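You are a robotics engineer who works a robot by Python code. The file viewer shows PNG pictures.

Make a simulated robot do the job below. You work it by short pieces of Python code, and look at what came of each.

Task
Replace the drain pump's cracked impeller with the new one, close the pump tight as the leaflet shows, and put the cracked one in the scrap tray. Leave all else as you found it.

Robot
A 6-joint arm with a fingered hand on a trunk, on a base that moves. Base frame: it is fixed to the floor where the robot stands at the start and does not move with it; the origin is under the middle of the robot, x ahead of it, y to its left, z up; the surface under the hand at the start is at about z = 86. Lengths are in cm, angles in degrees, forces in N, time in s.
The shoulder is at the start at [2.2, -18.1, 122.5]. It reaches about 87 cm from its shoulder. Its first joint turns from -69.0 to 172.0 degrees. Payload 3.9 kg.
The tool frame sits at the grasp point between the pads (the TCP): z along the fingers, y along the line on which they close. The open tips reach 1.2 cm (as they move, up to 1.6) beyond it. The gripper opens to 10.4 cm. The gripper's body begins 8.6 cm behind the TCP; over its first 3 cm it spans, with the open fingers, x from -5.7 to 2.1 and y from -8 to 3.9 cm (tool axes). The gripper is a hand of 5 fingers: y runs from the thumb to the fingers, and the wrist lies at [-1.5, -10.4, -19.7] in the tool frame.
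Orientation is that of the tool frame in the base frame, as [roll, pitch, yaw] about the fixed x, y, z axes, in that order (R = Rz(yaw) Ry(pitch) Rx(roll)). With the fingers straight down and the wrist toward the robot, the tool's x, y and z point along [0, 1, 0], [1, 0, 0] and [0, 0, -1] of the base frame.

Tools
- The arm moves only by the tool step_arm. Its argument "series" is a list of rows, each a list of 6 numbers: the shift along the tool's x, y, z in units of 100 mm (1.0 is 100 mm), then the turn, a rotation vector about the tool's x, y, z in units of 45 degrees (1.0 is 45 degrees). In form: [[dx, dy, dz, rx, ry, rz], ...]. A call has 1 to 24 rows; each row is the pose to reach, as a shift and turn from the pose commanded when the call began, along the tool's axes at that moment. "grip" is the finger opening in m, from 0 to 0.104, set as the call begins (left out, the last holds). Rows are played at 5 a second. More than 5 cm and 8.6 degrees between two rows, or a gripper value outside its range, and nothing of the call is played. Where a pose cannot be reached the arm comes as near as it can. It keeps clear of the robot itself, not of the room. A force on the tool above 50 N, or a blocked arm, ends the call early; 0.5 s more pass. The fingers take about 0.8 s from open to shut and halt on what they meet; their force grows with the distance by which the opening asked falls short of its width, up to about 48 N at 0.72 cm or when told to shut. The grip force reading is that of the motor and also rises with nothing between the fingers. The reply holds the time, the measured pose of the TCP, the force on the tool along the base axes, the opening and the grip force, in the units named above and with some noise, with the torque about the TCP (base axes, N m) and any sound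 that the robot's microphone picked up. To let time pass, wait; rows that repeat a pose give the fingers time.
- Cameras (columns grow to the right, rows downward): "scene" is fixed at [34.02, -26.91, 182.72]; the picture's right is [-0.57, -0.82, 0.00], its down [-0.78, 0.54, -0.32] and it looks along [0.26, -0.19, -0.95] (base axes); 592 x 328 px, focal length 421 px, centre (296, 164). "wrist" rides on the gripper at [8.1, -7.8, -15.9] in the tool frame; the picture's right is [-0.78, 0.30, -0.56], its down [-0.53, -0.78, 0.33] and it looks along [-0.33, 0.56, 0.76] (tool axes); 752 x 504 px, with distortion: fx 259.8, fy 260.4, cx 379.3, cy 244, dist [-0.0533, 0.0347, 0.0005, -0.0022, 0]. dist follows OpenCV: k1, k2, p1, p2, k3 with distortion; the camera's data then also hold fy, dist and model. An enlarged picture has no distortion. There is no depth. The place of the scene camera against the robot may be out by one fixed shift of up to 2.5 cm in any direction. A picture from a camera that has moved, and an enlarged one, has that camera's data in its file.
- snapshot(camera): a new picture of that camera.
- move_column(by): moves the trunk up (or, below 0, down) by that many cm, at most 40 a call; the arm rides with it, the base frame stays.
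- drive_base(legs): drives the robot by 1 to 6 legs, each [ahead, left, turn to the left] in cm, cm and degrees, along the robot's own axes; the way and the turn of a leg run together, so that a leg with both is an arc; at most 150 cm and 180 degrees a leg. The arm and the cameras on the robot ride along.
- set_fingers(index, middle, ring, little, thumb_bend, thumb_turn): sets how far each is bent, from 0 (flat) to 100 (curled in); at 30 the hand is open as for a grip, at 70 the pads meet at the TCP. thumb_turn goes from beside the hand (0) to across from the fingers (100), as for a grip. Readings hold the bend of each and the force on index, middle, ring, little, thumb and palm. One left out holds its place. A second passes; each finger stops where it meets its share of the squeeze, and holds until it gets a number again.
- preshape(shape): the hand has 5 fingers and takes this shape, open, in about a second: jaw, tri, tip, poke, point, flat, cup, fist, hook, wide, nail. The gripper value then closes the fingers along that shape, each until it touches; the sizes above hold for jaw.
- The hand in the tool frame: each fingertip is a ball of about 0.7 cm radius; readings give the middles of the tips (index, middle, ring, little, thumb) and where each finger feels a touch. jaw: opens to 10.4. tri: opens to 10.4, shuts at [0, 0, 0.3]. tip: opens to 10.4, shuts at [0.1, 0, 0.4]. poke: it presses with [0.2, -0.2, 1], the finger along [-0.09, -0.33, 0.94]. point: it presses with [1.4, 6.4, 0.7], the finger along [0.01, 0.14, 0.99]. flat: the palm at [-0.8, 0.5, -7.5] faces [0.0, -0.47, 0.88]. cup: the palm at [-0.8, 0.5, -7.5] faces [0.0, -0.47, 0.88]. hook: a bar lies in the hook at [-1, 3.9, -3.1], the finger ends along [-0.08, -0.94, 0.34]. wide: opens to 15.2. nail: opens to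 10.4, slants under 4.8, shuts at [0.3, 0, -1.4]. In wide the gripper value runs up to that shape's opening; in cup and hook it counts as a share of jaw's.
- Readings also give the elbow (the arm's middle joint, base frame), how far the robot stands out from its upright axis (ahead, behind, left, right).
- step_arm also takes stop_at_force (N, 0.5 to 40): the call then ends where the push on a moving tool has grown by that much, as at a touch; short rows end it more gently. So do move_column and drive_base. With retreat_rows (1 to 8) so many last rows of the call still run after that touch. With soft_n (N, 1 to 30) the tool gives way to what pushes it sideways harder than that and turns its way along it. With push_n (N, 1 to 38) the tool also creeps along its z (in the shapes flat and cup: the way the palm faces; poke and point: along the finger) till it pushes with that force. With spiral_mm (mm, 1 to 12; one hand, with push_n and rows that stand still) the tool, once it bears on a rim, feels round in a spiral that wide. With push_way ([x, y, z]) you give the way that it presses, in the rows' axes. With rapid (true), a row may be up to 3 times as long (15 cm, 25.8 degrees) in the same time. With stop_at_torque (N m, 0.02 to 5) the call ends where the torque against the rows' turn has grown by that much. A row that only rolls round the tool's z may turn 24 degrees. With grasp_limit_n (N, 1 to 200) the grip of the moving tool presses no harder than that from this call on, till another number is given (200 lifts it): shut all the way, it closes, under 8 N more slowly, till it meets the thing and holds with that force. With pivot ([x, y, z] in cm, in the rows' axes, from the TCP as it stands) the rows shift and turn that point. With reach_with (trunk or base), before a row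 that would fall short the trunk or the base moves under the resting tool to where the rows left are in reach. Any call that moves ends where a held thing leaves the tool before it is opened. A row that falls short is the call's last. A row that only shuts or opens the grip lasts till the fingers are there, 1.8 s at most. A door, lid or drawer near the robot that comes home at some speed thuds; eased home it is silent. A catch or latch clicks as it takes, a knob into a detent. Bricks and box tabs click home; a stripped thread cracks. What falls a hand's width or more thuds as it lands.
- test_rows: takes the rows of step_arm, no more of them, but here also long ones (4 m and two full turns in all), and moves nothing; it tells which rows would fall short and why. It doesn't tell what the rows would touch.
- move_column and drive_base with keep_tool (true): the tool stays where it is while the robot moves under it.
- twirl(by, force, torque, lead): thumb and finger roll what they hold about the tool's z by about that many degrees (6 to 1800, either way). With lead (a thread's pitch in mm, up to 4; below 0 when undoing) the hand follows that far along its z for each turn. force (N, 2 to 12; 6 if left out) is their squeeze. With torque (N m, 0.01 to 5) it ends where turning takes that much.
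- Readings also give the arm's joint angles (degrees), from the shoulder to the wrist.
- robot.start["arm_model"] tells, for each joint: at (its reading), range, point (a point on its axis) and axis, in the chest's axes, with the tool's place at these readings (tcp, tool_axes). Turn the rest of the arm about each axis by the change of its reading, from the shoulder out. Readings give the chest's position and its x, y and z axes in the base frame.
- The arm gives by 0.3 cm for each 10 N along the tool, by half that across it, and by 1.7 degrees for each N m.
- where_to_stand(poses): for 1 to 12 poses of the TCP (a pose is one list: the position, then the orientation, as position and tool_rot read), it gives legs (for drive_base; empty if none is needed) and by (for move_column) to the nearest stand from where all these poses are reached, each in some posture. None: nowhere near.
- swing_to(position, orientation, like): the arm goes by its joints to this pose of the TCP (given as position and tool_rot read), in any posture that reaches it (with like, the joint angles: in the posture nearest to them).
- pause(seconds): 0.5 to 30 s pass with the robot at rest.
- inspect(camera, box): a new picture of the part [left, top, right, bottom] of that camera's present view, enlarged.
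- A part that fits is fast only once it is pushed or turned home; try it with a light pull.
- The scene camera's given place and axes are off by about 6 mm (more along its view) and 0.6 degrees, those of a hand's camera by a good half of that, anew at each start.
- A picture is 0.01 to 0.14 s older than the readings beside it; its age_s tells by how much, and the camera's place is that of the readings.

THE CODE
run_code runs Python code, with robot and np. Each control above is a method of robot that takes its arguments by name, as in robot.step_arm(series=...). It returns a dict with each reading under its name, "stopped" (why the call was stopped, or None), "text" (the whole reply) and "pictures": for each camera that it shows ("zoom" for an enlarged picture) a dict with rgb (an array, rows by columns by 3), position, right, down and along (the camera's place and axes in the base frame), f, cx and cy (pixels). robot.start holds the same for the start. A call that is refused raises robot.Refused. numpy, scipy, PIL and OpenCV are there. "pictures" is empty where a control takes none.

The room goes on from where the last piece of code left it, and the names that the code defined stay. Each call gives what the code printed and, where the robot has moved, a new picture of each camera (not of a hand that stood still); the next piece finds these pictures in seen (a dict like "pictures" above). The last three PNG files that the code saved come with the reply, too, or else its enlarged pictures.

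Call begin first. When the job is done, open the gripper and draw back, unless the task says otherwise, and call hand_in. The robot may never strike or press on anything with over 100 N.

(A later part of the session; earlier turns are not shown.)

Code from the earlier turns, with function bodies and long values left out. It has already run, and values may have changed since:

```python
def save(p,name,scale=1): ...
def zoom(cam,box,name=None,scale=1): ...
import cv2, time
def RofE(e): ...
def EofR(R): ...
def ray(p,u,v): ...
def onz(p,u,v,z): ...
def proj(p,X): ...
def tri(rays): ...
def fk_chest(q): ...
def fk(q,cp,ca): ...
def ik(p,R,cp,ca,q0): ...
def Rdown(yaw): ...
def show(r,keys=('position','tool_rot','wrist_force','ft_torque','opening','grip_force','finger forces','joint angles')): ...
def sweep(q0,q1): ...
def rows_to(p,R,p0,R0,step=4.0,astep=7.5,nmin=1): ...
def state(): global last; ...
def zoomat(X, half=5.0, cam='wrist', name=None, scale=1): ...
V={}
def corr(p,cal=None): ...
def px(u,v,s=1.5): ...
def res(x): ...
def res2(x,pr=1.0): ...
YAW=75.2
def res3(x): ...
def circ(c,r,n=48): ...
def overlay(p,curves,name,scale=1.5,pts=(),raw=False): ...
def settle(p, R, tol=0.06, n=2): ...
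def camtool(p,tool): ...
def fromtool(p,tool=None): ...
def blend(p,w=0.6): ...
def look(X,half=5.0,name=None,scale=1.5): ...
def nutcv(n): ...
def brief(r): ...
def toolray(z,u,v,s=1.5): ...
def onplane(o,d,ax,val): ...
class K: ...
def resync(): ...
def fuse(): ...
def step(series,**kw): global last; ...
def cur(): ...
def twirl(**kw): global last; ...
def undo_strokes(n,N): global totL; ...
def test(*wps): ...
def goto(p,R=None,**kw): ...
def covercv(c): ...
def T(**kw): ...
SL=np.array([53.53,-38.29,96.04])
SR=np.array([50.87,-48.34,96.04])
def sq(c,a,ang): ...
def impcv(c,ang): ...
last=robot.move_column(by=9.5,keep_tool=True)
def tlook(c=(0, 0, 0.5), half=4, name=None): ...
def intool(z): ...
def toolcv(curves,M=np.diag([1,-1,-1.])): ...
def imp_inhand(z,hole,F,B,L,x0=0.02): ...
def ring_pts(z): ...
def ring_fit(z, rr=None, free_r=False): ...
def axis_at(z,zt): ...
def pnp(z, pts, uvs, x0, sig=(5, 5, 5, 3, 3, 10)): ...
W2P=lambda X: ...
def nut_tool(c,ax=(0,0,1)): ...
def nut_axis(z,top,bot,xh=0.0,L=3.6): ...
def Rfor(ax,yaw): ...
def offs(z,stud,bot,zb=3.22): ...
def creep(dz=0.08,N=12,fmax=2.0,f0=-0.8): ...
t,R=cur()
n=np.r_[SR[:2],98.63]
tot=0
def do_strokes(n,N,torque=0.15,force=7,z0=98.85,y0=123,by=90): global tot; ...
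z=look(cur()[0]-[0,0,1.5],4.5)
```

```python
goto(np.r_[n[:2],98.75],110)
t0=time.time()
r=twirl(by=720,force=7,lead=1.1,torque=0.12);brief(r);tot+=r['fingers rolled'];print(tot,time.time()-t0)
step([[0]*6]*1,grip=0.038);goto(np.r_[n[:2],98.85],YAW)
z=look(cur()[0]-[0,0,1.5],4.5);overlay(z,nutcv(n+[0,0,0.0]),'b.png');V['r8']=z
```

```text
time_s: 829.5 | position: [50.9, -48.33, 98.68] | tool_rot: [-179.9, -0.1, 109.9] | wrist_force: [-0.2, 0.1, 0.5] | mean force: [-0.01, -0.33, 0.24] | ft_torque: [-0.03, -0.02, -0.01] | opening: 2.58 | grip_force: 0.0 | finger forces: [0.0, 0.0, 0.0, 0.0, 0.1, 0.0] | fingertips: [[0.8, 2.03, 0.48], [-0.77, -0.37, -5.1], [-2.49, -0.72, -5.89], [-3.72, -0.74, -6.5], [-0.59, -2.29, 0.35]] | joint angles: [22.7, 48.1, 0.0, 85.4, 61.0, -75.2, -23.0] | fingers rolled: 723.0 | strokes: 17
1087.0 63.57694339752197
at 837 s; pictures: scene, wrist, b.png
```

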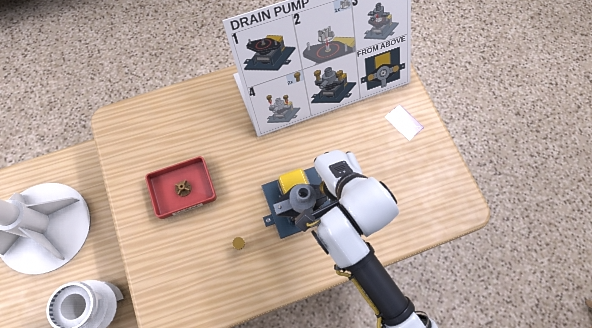

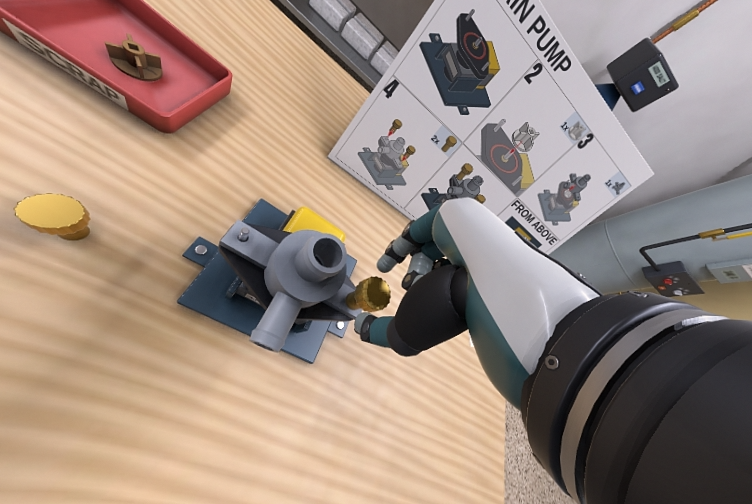

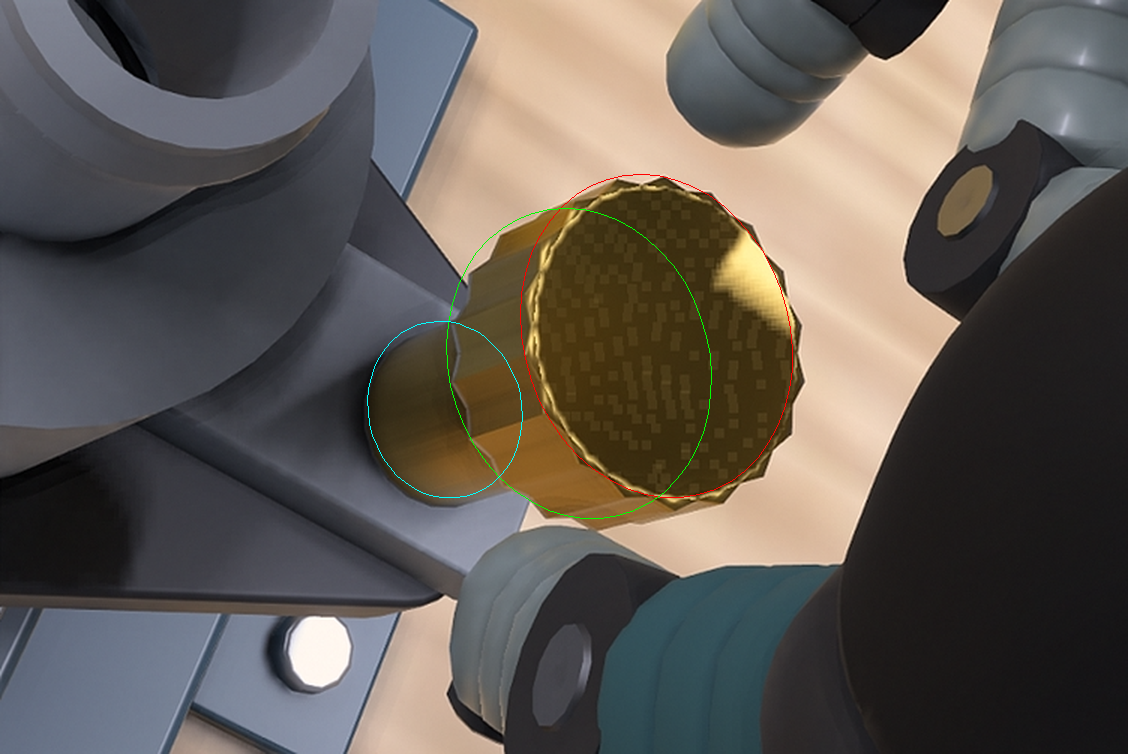

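```python
goto(np.r_[n[:2],98.5],110)
r=twirl(by=720,force=7,lead=1.1,torque=0.12);print(r['text']);tot+=r['fingers rolled'];print(tot)
step([[0]*6]*1,grip=0.038);goto(np.r_[n[:2],98.85],YAW)
z=look(cur()[0]-[0,0,1.5],4.5);overlay(z,nutcv(n+[0,0,0.0]),'b.png');V['r9']=z
```

```text
time_s: 887.4
position: [52.27, -49.44, 98.52]
tool_rot: [179.2, -1.2, -9.6]
wrist_force: [2.2, 1.9, 0.0]
mean force: [2.71, 1.61, 0.05]
ft_torque: [0.01, -0.03, 0.0]
opening: 0.0
grip_force: 8.9
shape: tip
bend: [71.0, 95.0, 97.0, 98.0, 70.0, 100.0]
finger forces: [0.0, 0.1, 0.0, 0.0, 0.0, 0.1]
fingertips: [[0.15, 0.06, 0.33], [-0.93, -0.33, -4.92], [-2.48, -0.68, -5.84], [-3.52, -0.86, -6.44], [0.15, -0.91, 0.45]]
joint angles: [41.6, 18.1, 0.0, 62.6, -24.9, -101.4, 82.5]
elbow: [24.2, -28.54, 109.77]
trunk travel left (down, up): [-41.6, 4.1]
robot x, y, heading: [0.25, -0.06, -0.2]
stands out: [57.8, 28.4, 28.4, 53.5]
chest position: [-2.53, -0.45, 131.21]
chest axes: [[1.0, 0.0001, -0.0073], [-0.0001, 1.0, 0.0026], [0.0073, -0.0026, 1.0]]
fingers rolled: 329.0
strokes: 9
stopped: the grip shut on nothing
1416.0
at 892 s; pictures: scene, wrist, b.png
```

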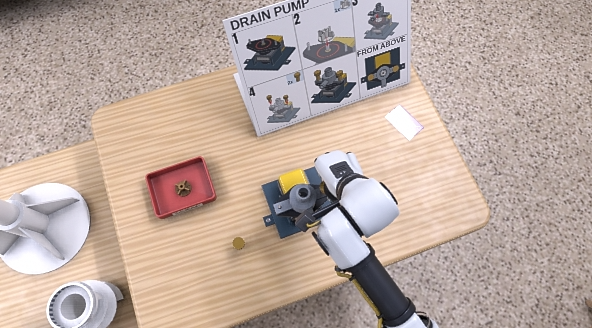

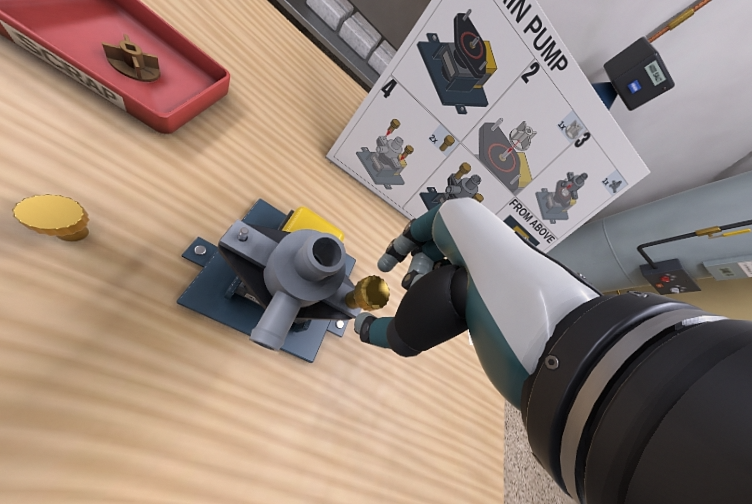

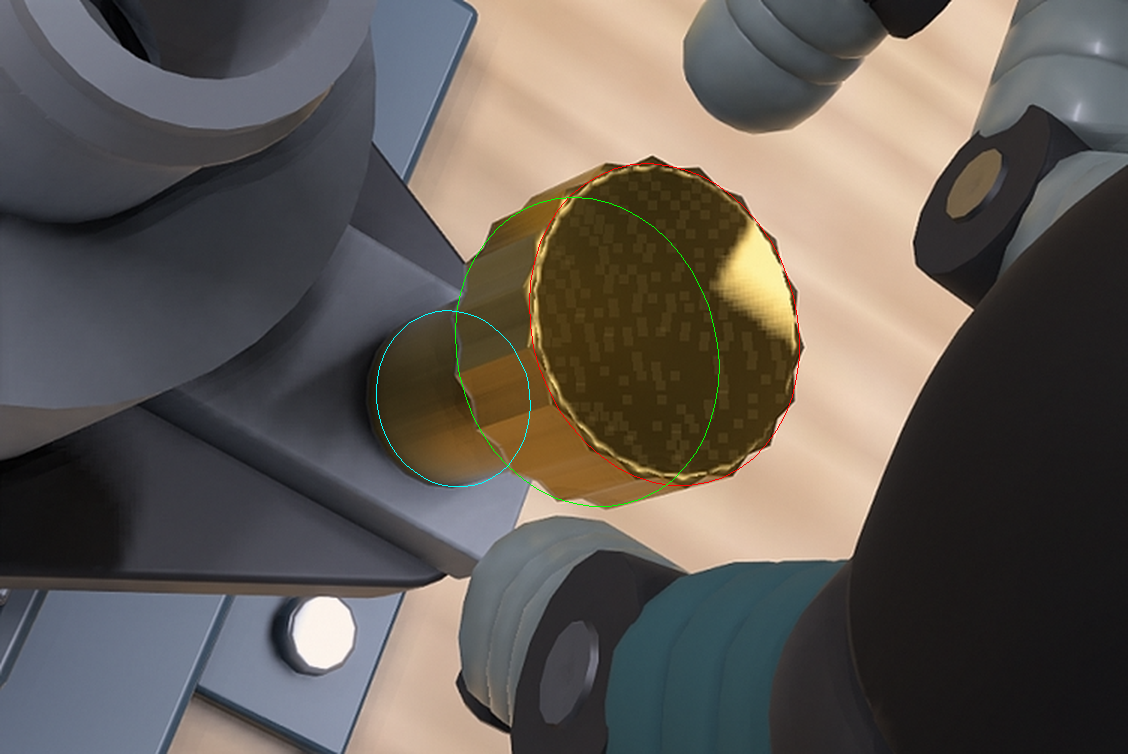

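```python
def tq(k=4):
    global last
    T=[]
    for i in range(k):
        r=state();T.append(r['ft_torque'])
    return np.mean(T,0)
def rot_step(deg,rows=2,**kw):
    return step([[0,0,0,0,0,deg/45*(i+1)/rows] for i in range(rows)]+[[0,0,0,0,0,deg/45]],**kw)
goto(np.r_[n[:2],98.4],105)
z=look(n,3,'a.png');V['t0']=z
r=step([[0]*6]*8,grip=0.0,grasp_limit_n=12);brief(r);print(tq())
for i in range(8):
    r=rot_step(4);T=tq(2);print(round(last['tool_rot'][2],1),T,last['mean force'],last['grip_force'],last['fingertips'][0],last['fingertips'][4],last['stopped'])
    if abs(T[2])>0.25: break
r=step([[0]*6]*4,grip=0.038)
goto(np.r_[n[:2],98.4],105)
z=look(n,3,'b.png');V['t1']=z
```

```text
time_s: 897.1 | position: [50.92, -48.32, 98.63] | tool_rot: [-179.9, 0.0, 105.0] | wrist_force: [-1.4, 0.1, -0.2] | mean force: [-0.62, 0.25, -0.06] | ft_torque: [0.03, -0.02, 0.06] | opening: 2.2 | grip_force: 12.5 | finger forces: [9.9, 0.0, 0.0, 0.1, 10.8, 0.1] | fingertips: [[0.02, 1.7, 0.44], [-0.78, -0.16, -5.88], [-2.5, -0.48, -6.51], [-3.7, -0.5, -7.12], [0.07, -1.86, 0.27]] | touch: [[0.04, 1.24, 0.39], -, -, -, [-0.01, -1.38, 0.29]] | joint angles: [20.9, 48.0, 0.0, 87.6, 57.6, -73.5, -16.7]
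[ 0.02 -0.02  0.01]
101.1 [ 0.04 -0.01  0.07] [-2.03, 0.09, -0.02] 12.3 [-0.03, 1.64, 0.26] [-0.04, -1.94, 0.27] None
96.8 [0.01 0.   0.14] [-1.84, -0.4, 0.26] 12.5 [0.01, 1.67, 0.38] [-0.21, -1.91, 0.3] None
93.2 [-0.01 -0.01  0.18] [-1.15, -1.21, -0.17] 11.6 [0.01, 1.67, 0.38] [-0.13, -1.93, 0.3] None
89.0 [0.01 0.01 0.1 ] [-1.29, 3.32, -0.33] 12.3 [-0.07, 1.74, 0.34] [0.47, -1.77, 0.29] None
84.8 [0.06 0.02 0.05] [-0.78, 6.91, 0.1] 11.9 [0.02, 1.53, 0.22] [0.08, -1.8, 0.33] None
81.1 [0.05 0.03 0.04] [-0.38, 7.83, -0.45] 12.0 [0.02, 1.53, 0.22] [0.0, -1.78, 0.33] None
76.9 [0.06 0.01 0.05] [0.28, 7.62, 0.36] 12.3 [0.21, 1.67, 0.46] [0.02, -1.81, 0.37] None
73.2 [ 0.04 -0.04  0.09] [0.72, 7.79, -0.12] 11.7 [0.19, 1.75, 0.41] [-0.02, -1.86, 0.29] None
at 918 s; pictures: scene, wrist, a.png, b.png
```

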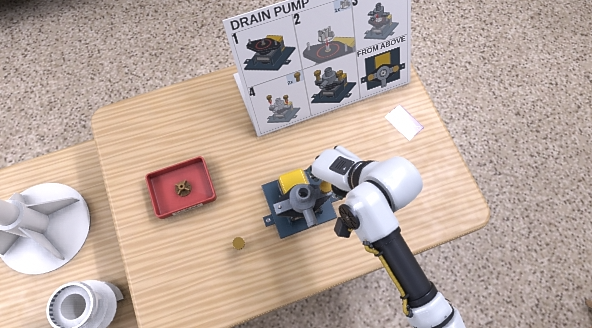

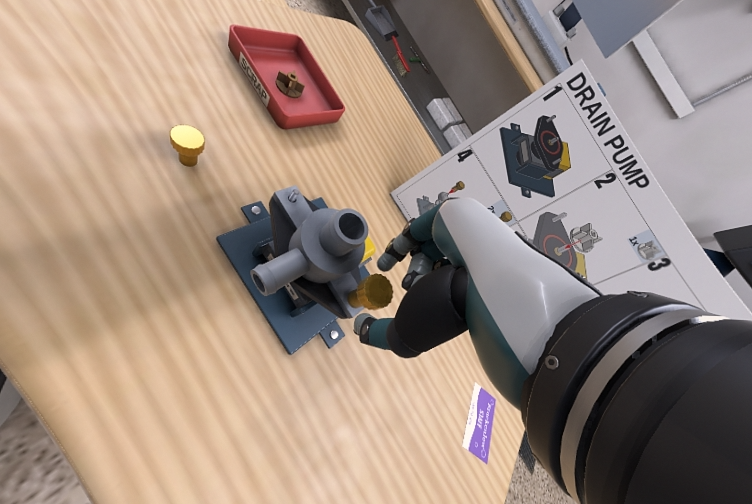

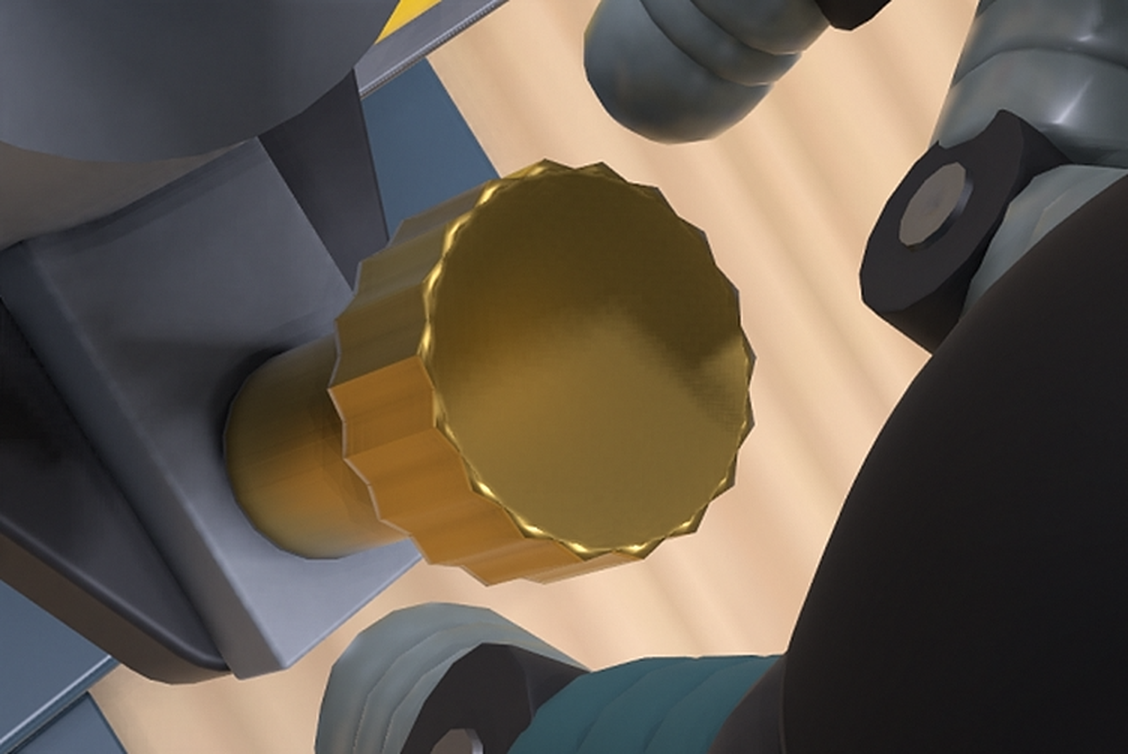

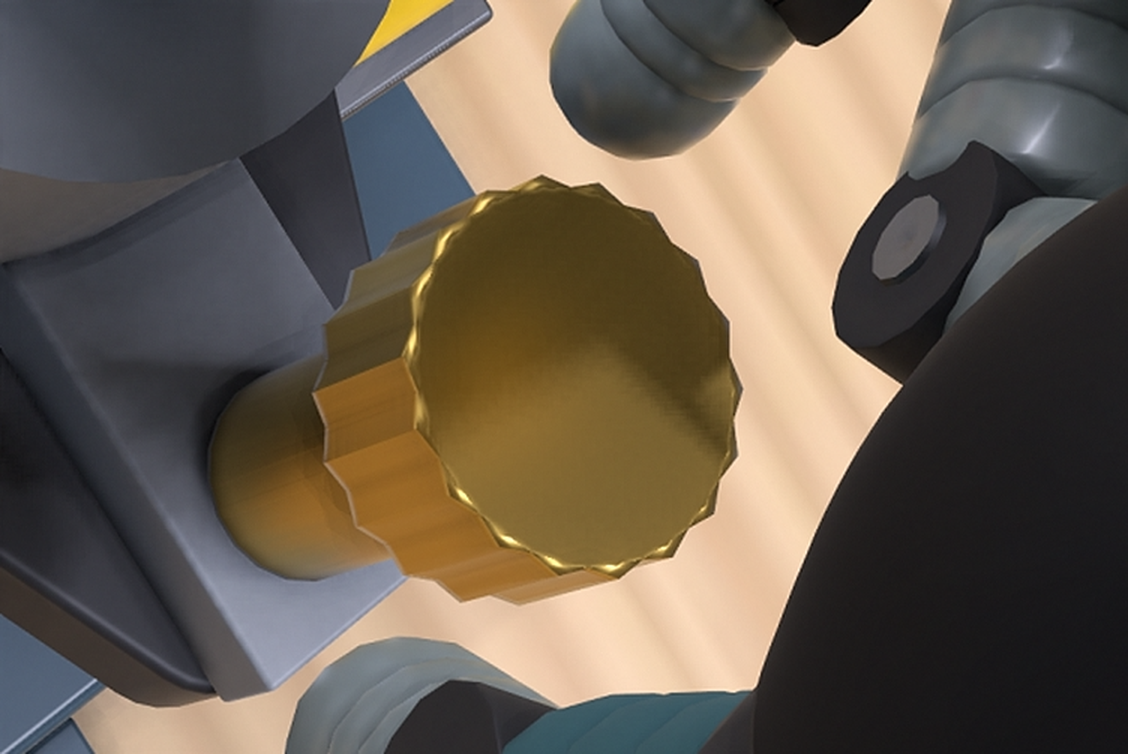

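```python
goto(np.r_[n[:2],104.5],YAW,step_cm=2)
PKL=onz(corr(V['pk2b']),*proj(corr(V['pk2b']),[53.1,-27,89.9]),89.9)
goto([53.05,-27.0,104.5],YAW);step([[0]*6],grip=0.04);goto([53.05,-27.0,93],YAW)
goto([53.05,-27.0,89.65],YAW,step_cm=0.7,stop_at_force=3);brief(last)
z=tlook((0,0,1.5),5);V['l0']=z
overlay(intool(z),nut_tool([0,-0.1,-0.25]),'a.png')
```

```text
time_s: 925.5 | position: [53.14, -27.03, 89.63] | tool_rot: [-179.9, 0.1, 75.0] | wrist_force: [0.3, 0.6, -0.1] | mean force: [-0.07, 0.23, -0.39] | ft_torque: [0.02, 0.01, -0.01] | opening: 4.02 | grip_force: 0.0 | finger forces: [0.0, 0.0, 0.1, 0.0, 0.1, 0.1] | fingertips: [[0.14, 2.75, 0.36], [-0.9, -0.38, -4.67], [-2.6, -0.68, -5.52], [-3.59, -0.74, -6.14], [-0.05, -2.67, 0.3]] | joint angles: [16.9, 2.2, 0.0, 94.4, -7.2, -75.2, 14.5]
at 926 s; pictures: scene, wrist, a.png
```

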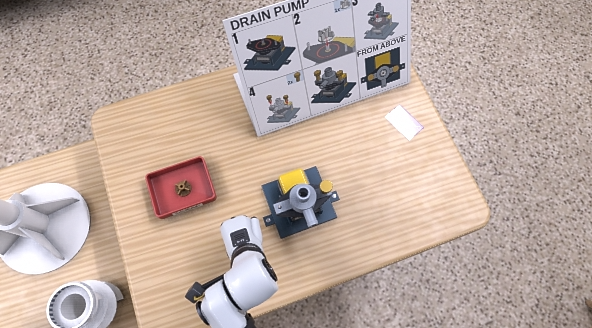

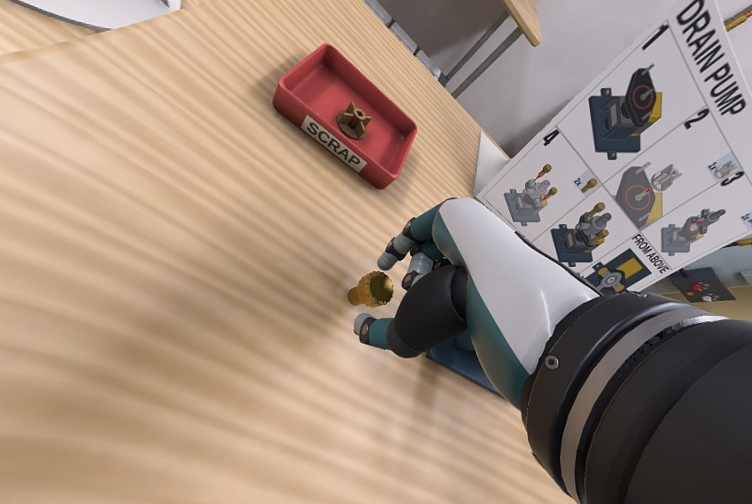

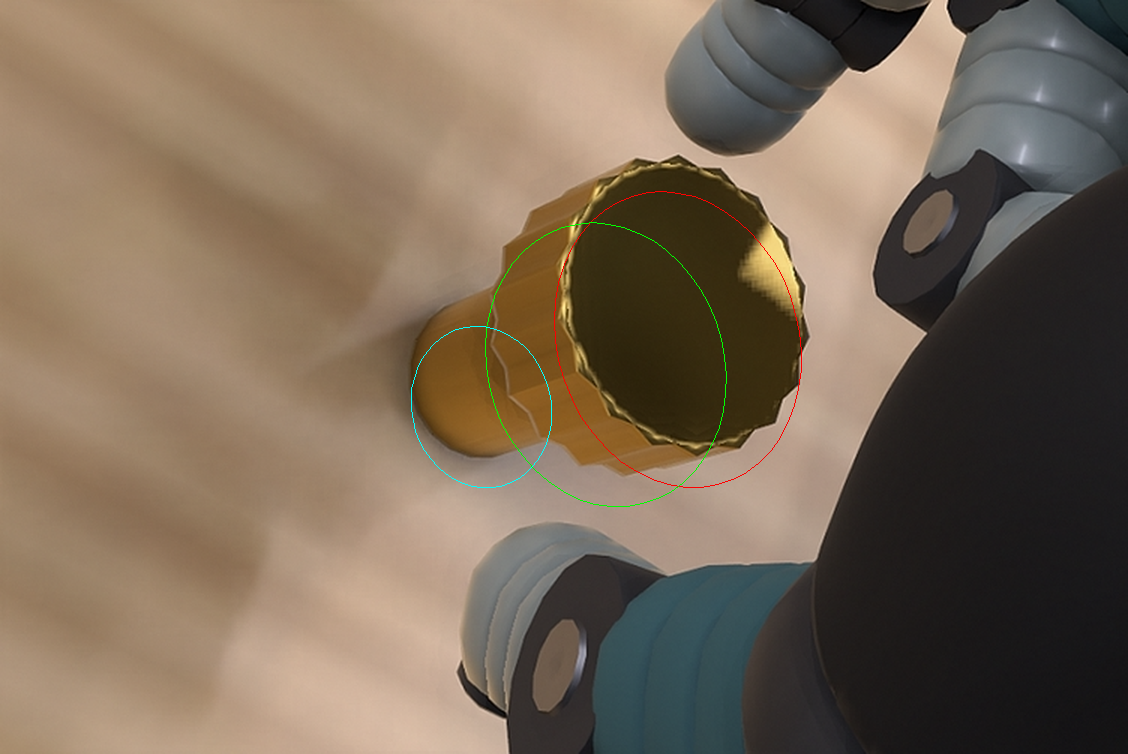

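```python
h=onplane(*toolray(z,683,305),2,-0.28);print(h)
d=h-np.array([0.02,-0.03,-0.28]);step([list(d/10)+[0,0,0]]*3)
V['l0b']=tlook((0,0,1.5),4,'b.png')
r=step([[0]*6]*8,grip=0.0,grasp_limit_n=7);brief(r)
t,R=cur();goto(t+[0,0,3],YAW,step_cm=0.6);brief(last)
z=tlook((0,0,1.5),4);V['l1']=z
overlay(intool(z),nut_tool([0,-0.1,-0.28]),'a.png')
```

```text
[ 0.11  0.15 -0.28]
time_s: 929.8 | position: [53.43, -26.93, 89.67] | tool_rot: [-179.9, 0.1, 75.0] | wrist_force: [0.4, 0.0, -0.2] | mean force: [-0.17, 0.02, 0.1] | ft_torque: [-0.01, -0.01, -0.03] | opening: 2.41 | grip_force: 6.9 | finger forces: [6.4, 0.0, 0.0, 0.1, 6.3, 0.1] | fingertips: [[-0.01, 1.71, 0.38], [-0.98, -0.23, -5.85], [-2.45, -0.4, -6.58], [-3.7, -0.62, -7.08], [-0.08, -1.83, 0.24]] | touch: [[0.15, 1.45, 0.19], -, -, -, [-0.06, -1.33, 0.34]] | joint angles: [17.4, 2.2, 0.0, 93.8, -7.2, -75.0, 14.5]
time_s: 931.3 | position: [53.14, -26.94, 92.65] | tool_rot: [-179.9, 0.1, 75.0] | wrist_force: [0.1, -0.3, -0.8] | mean force: [-0.23, 0.02, -0.53] | ft_torque: [-0.01, -0.02, 0.01] | opening: 2.41 | grip_force: 6.7 | finger forces: [6.3, 0.1, 0.0, 0.1, 6.3, 0.1] | fingertips: [[-0.01, 1.71, 0.38], [-0.98, -0.23, -5.85], [-2.45, -0.4, -6.58], [-3.7, -0.62, -7.08], [-0.08, -1.83, 0.24]] | touch: [[0.05, 1.41, 0.32], -, -, -, [-0.12, -1.27, 0.31]] | joint angles: [19.0, 2.2, 0.0, 97.5, -7.1, -80.3, 13.7]
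at 932 s; pictures: scene, wrist, b.png, a.png
```

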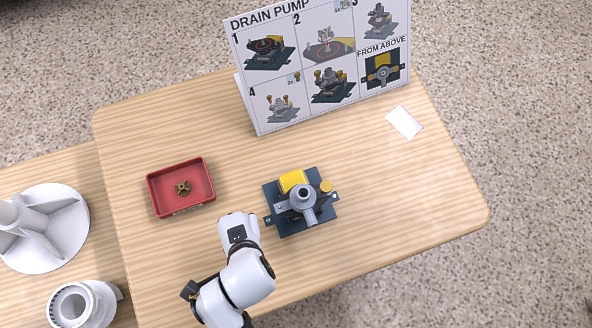

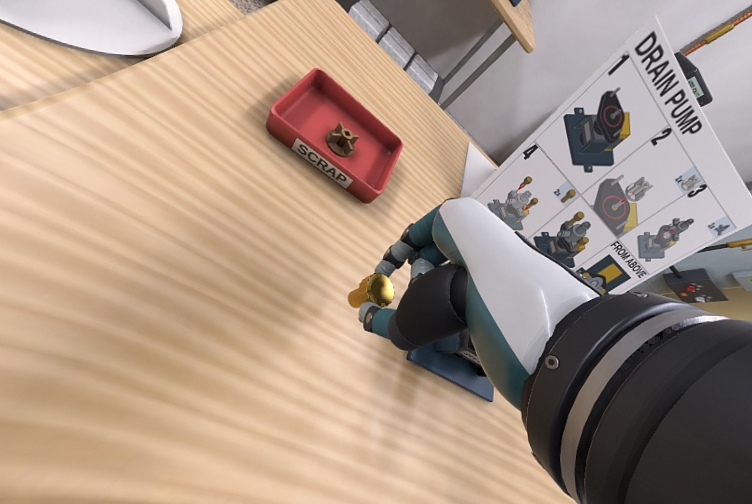

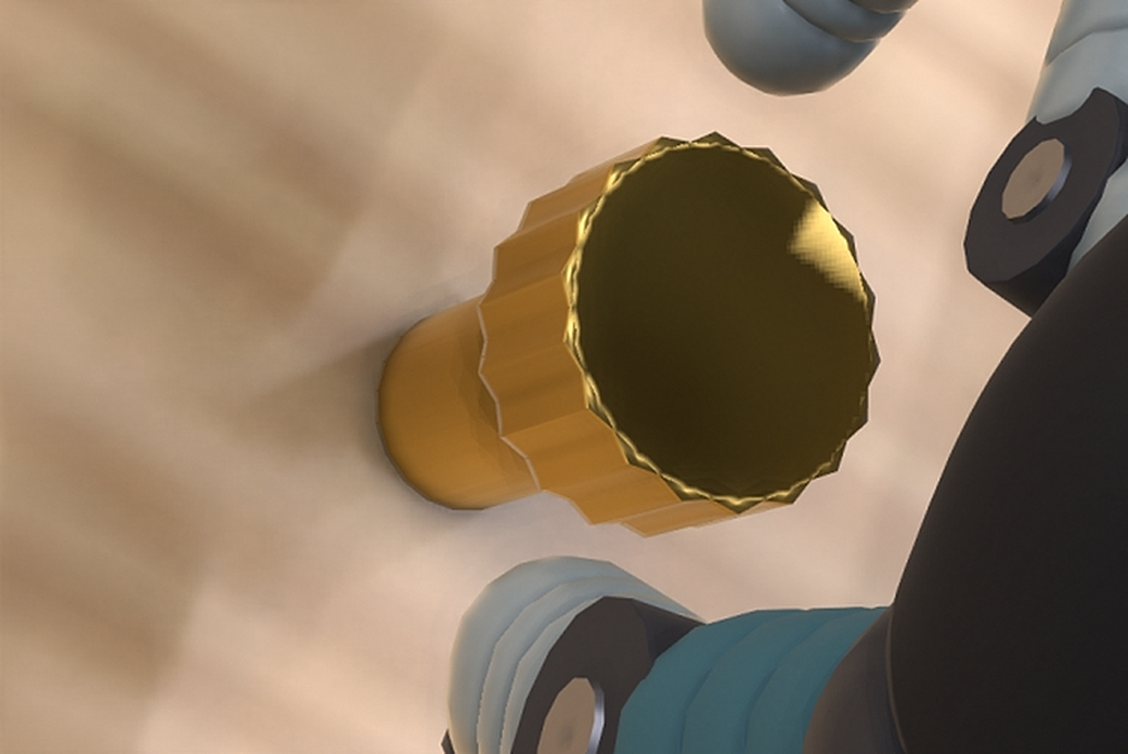

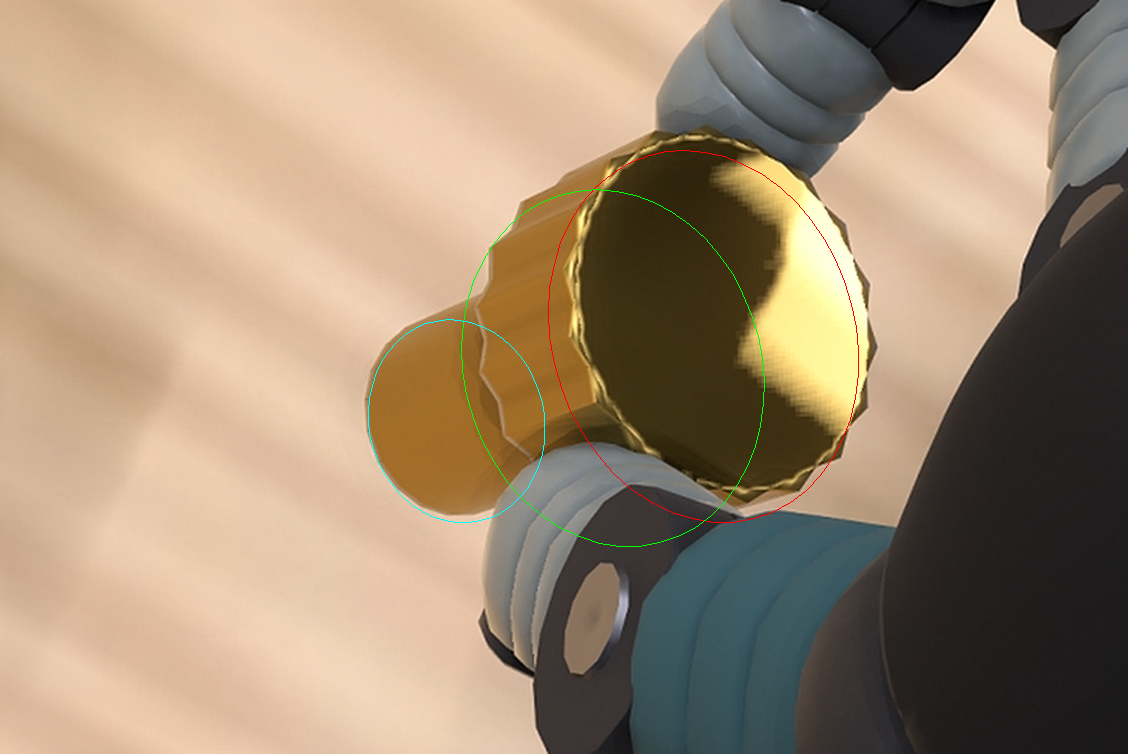

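```python
print('standing',nut_axis(V['l0b'],(720,322),(465,411),0.02))
A,B,ax=nut_axis(z,(720,316),(455,416),0.02);print(A,B,np.degrees(ax[:2]))
NB=B.copy();RN=Rfor(ax-[0.008,-0.008,0],YAW)
goto([53.2,-27,106],YAW);goto([53.5,-38.3,105],YAW)
goto(SL+[0,0,4]-RN@NB,RN);goto(SL+[0,0,1.8]-RN@NB,RN,step_cm=1)
z=tlook((0,0,2.5),4.5,'a.png');V['l2']=z;brief(last)
```

```text
standing (array([ 0.01, -0.1 , -0.23]), array([ 0.05, -0.14,  3.37]), array([ 0.01, -0.01,  1.  ]))
[ 0.01  0.01 -0.37] [ 0.08 -0.12  3.22] [ 1.15 -2.06]
time_s: 937.0 | position: [53.63, -38.35, 101.01] | tool_rot: [178.3, 0.7, 75.0] | wrist_force: [0.5, -0.1, -0.2] | mean force: [-0.18, 0.1, -1.15] | ft_torque: [0.03, -0.01, -0.02] | opening: 2.3 | grip_force: 6.7 | finger forces: [6.1, 0.1, 0.1, 0.0, 6.1, 0.0] | fingertips: [[-0.01, 1.71, 0.38], [-0.98, -0.23, -5.85], [-2.45, -0.4, -6.58], [-3.7, -0.62, -7.08], [-0.01, -1.8, 0.26]] | touch: [[0.16, 1.38, 0.36], -, -, -, [-0.06, -1.27, 0.34]] | joint angles: [23.9, 23.7, 0.0, 101.3, 13.1, -87.0, 16.3]
at 937 s; pictures: scene, wrist, a.png
```

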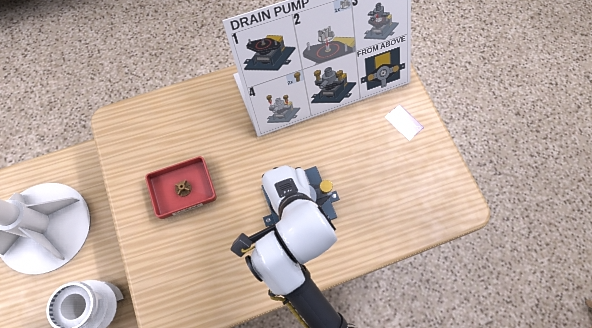

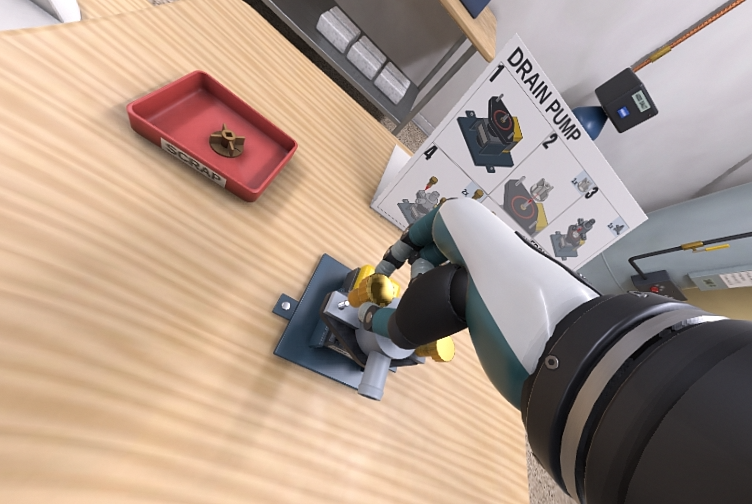

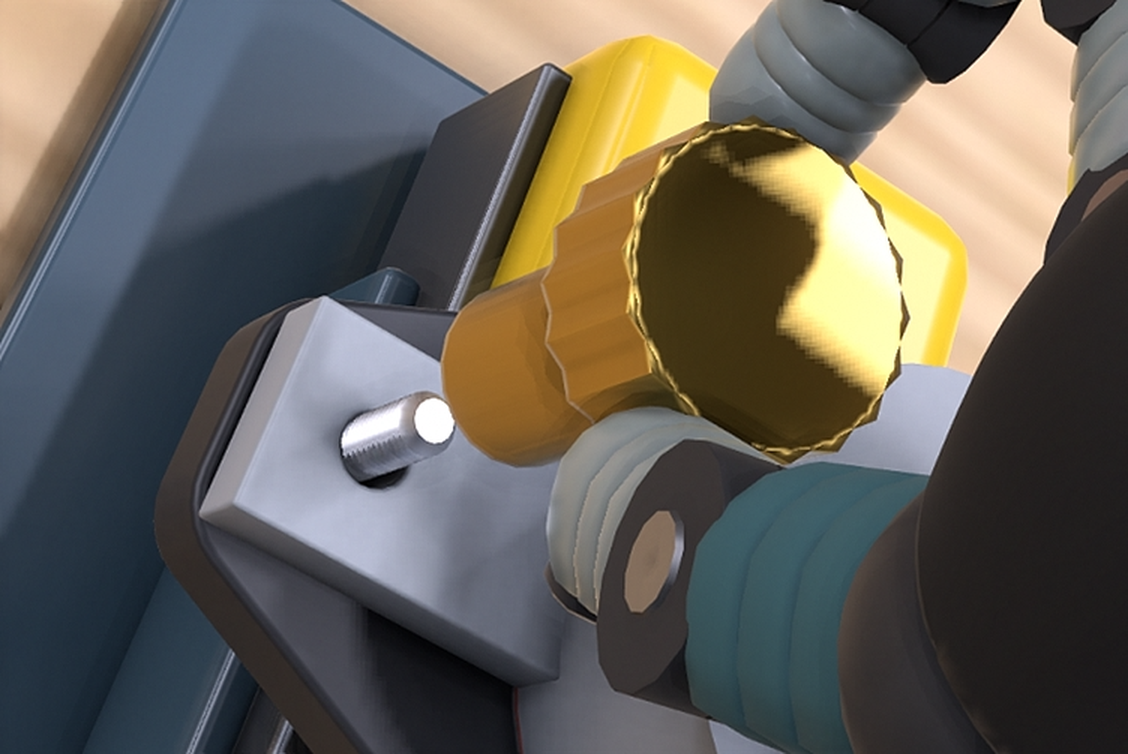

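```python
s_,b_,bt=offs(z,(433,420),(519,377),zb=3.35);print(s_,b_,bt,s_-b_)
t,R=cur();d=s_-b_;d[2]=-1.35
goto(t+d,R,step_cm=0.7)
creep(0.1,12,fmax=2.5)
z=tlook((0,0,2.5),4.5,'a.png');V['l3']=z;brief(last)
```

```text
[ 53.55 -38.37  96.04] [ 53.61 -38.3   97.71] [ 0.09 -0.06  3.35] [-0.06 -0.07 -1.67]
[ 53.51 -38.4   99.61] [53.59, -38.4, 99.69] [ 0.15 -0.07 -0.5 ] 6.0 6.1
[ 53.51 -38.4   99.51] [53.36, -38.46, 99.59] [ 0.4  -0.2   1.48] 6.5 6.3
[ 53.51 -38.4   99.41] [53.22, -38.42, 99.63] [ 0.61 -0.08  2.59] 7.1 6.5
time_s: 941.9 | position: [53.22, -38.42, 99.63] | tool_rot: [178.2, 0.8, 75.1] | wrist_force: [1.0, -0.1, 2.6] | mean force: [0.64, -0.3, 2.76] | ft_torque: [0.03, 0.0, -0.03] | opening: 2.32 | grip_force: 6.4 | finger forces: [7.0, 0.0, 0.0, 0.0, 6.5, 0.1] | fingertips: [[0.02, 1.94, 0.47], [-0.98, -0.23, -5.85], [-2.45, -0.4, -6.58], [-3.7, -0.62, -7.08], [-0.14, -1.73, 0.22]] | touch: [[-0.01, 1.47, 0.47], -, -, -, [-0.1, -1.22, 0.28]] | joint angles: [22.3, 23.7, 0.0, 100.5, 12.8, -84.7, 16.4]
at 942 s; pictures: scene, wrist, a.png
```

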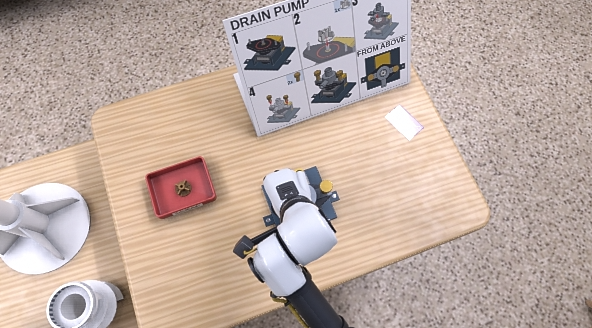

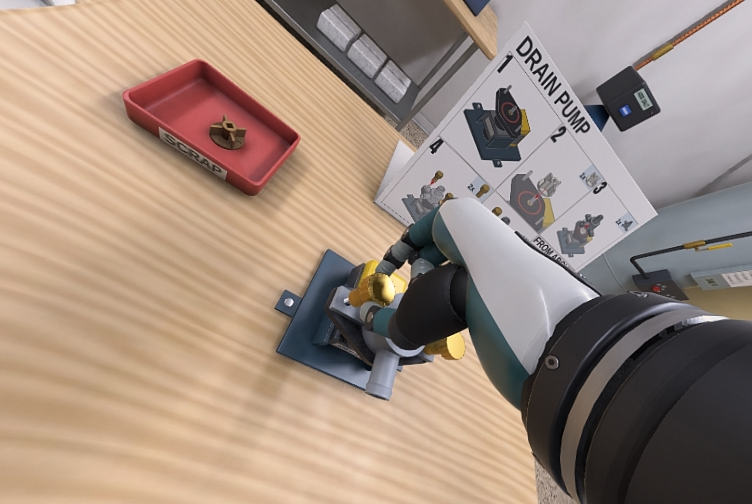

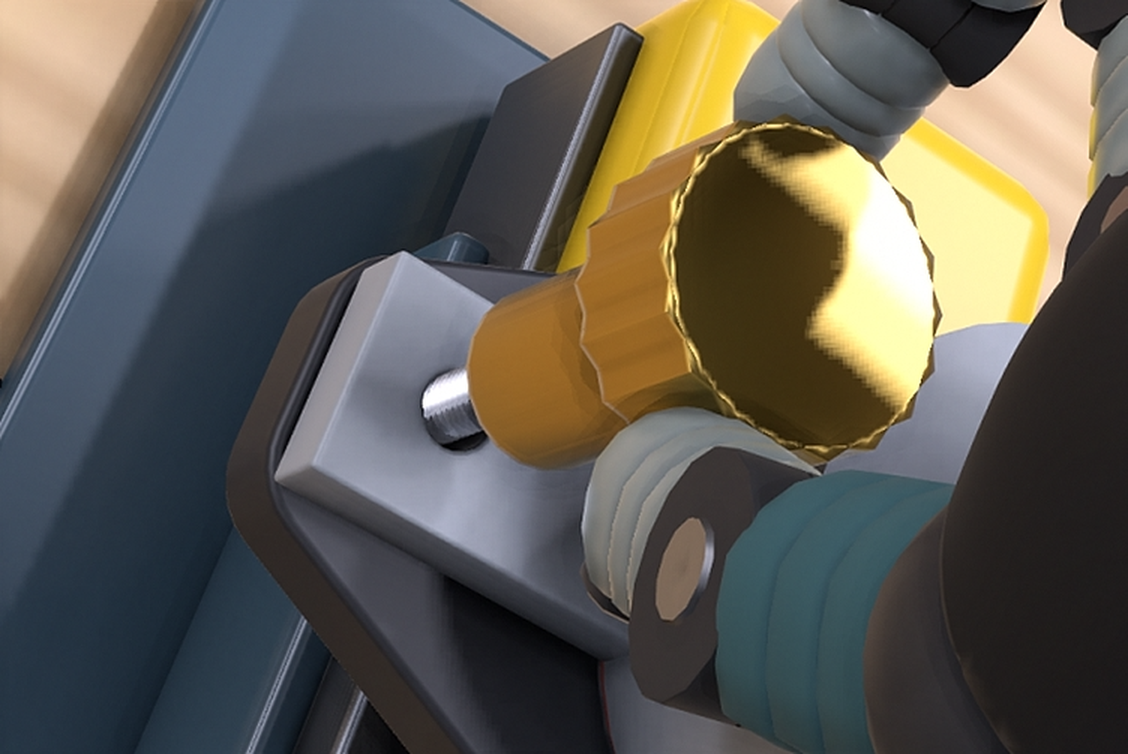

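```python
a=onplane(*toolray(z,516,380),2,3.45);b=onplane(*toolray(z,546,380),2,3.45);print(a,b,a-b)
# same measure for the right nut at its first touch, for comparison
a2=onplane(*toolray(V['r3'],521,402),2,3.4);b2=onplane(*toolray(V['r3'],538,396),2,3.4);print(a2-b2)
t,R=cur();goto([t[0],t[1],100.0],R)
z=tlook((0,0,3.5),3,'a.png');V['l4']=z;brief(last)
```

```text
[ 0.27 -0.11  3.45] [0.   0.03 3.45] [ 0.26 -0.14  0.  ]
[ 0.13 -0.12  0.  ]
time_s: 943.1 | position: [53.49, -38.38, 99.98] | tool_rot: [178.2, 0.8, 75.0] | wrist_force: [-0.6, -0.4, -1.5] | mean force: [0.03, 0.21, -1.13] | ft_torque: [0.0, 0.01, 0.01] | opening: 2.34 | grip_force: 6.6 | finger forces: [6.3, 0.1, 0.1, 0.0, 6.3, 0.0] | fingertips: [[0.02, 1.94, 0.47], [-0.98, -0.23, -5.85], [-2.45, -0.4, -6.58], [-3.7, -0.62, -7.08], [-0.1, -1.82, 0.29]] | touch: [[0.02, 1.35, 0.31], -, -, -, [-0.13, -1.21, 0.29]] | joint angles: [22.8, 23.8, 0.0, 100.7, 13.1, -85.4, 16.4]
at 943 s; pictures: scene, wrist, a.png
```

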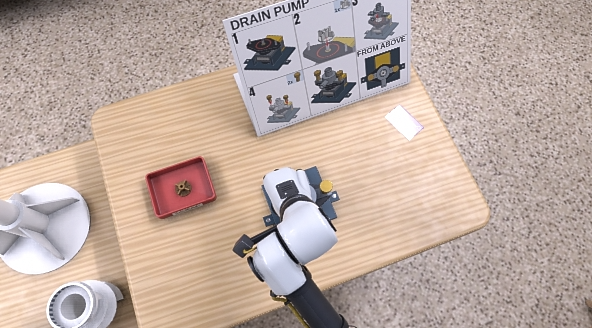

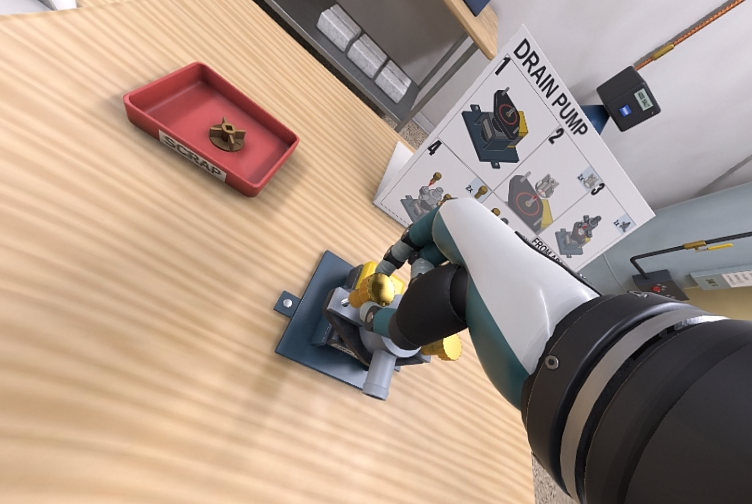

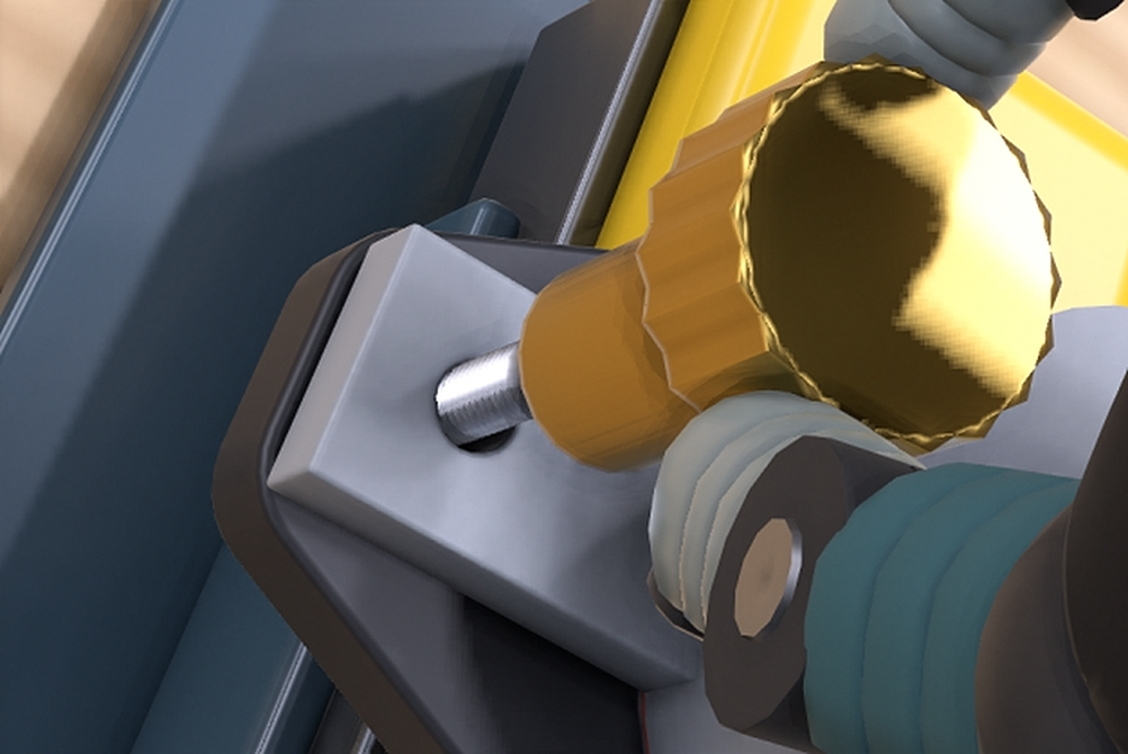

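```python
step([[0.018,0.003,0,0,0,0]]*3)
z=tlook((0,0,3.5),3,'b.png');V['l5']=z
t,R=cur();goto([t[0],t[1],99.7],R)
creep(0.1,11,fmax=2.5)
z=tlook((0,0,3.5),3,'a.png');V['l6']=z;brief(last)
```

```text
[ 53.58 -38.24  99.61] [53.38, -38.35, 99.59] [ 0.2  -0.49 -0.19] 5.8 5.8
[ 53.58 -38.24  99.51] [53.42, -38.33, 99.57] [-0.2  -0.37  0.92] 5.8 6.0
[ 53.58 -38.24  99.41] [53.47, -38.35, 99.59] [ 0.13 -0.42  2.91] 6.3 6.0
time_s: 948.8 | position: [53.47, -38.35, 99.59] | tool_rot: [178.1, 0.7, 75.1] | wrist_force: [-0.9, -0.2, 3.7] | mean force: [0.54, -0.28, 3.42] | ft_torque: [-0.02, 0.02, -0.03] | opening: 2.33 | grip_force: 7.4 | finger forces: [6.4, 0.1, 0.1, 0.0, 6.2, 0.0] | fingertips: [[0.02, 1.94, 0.47], [-0.98, -0.23, -5.85], [-2.45, -0.4, -6.58], [-3.7, -0.62, -7.08], [-0.03, -1.82, 0.35]] | touch: [[0.02, 1.41, 0.43], -, -, -, [-0.16, -1.21, 0.22]] | joint angles: [22.4, 23.5, 0.0, 100.5, 12.7, -84.7, 16.4]
at 949 s; pictures: scene, wrist, b.png, a.png
```

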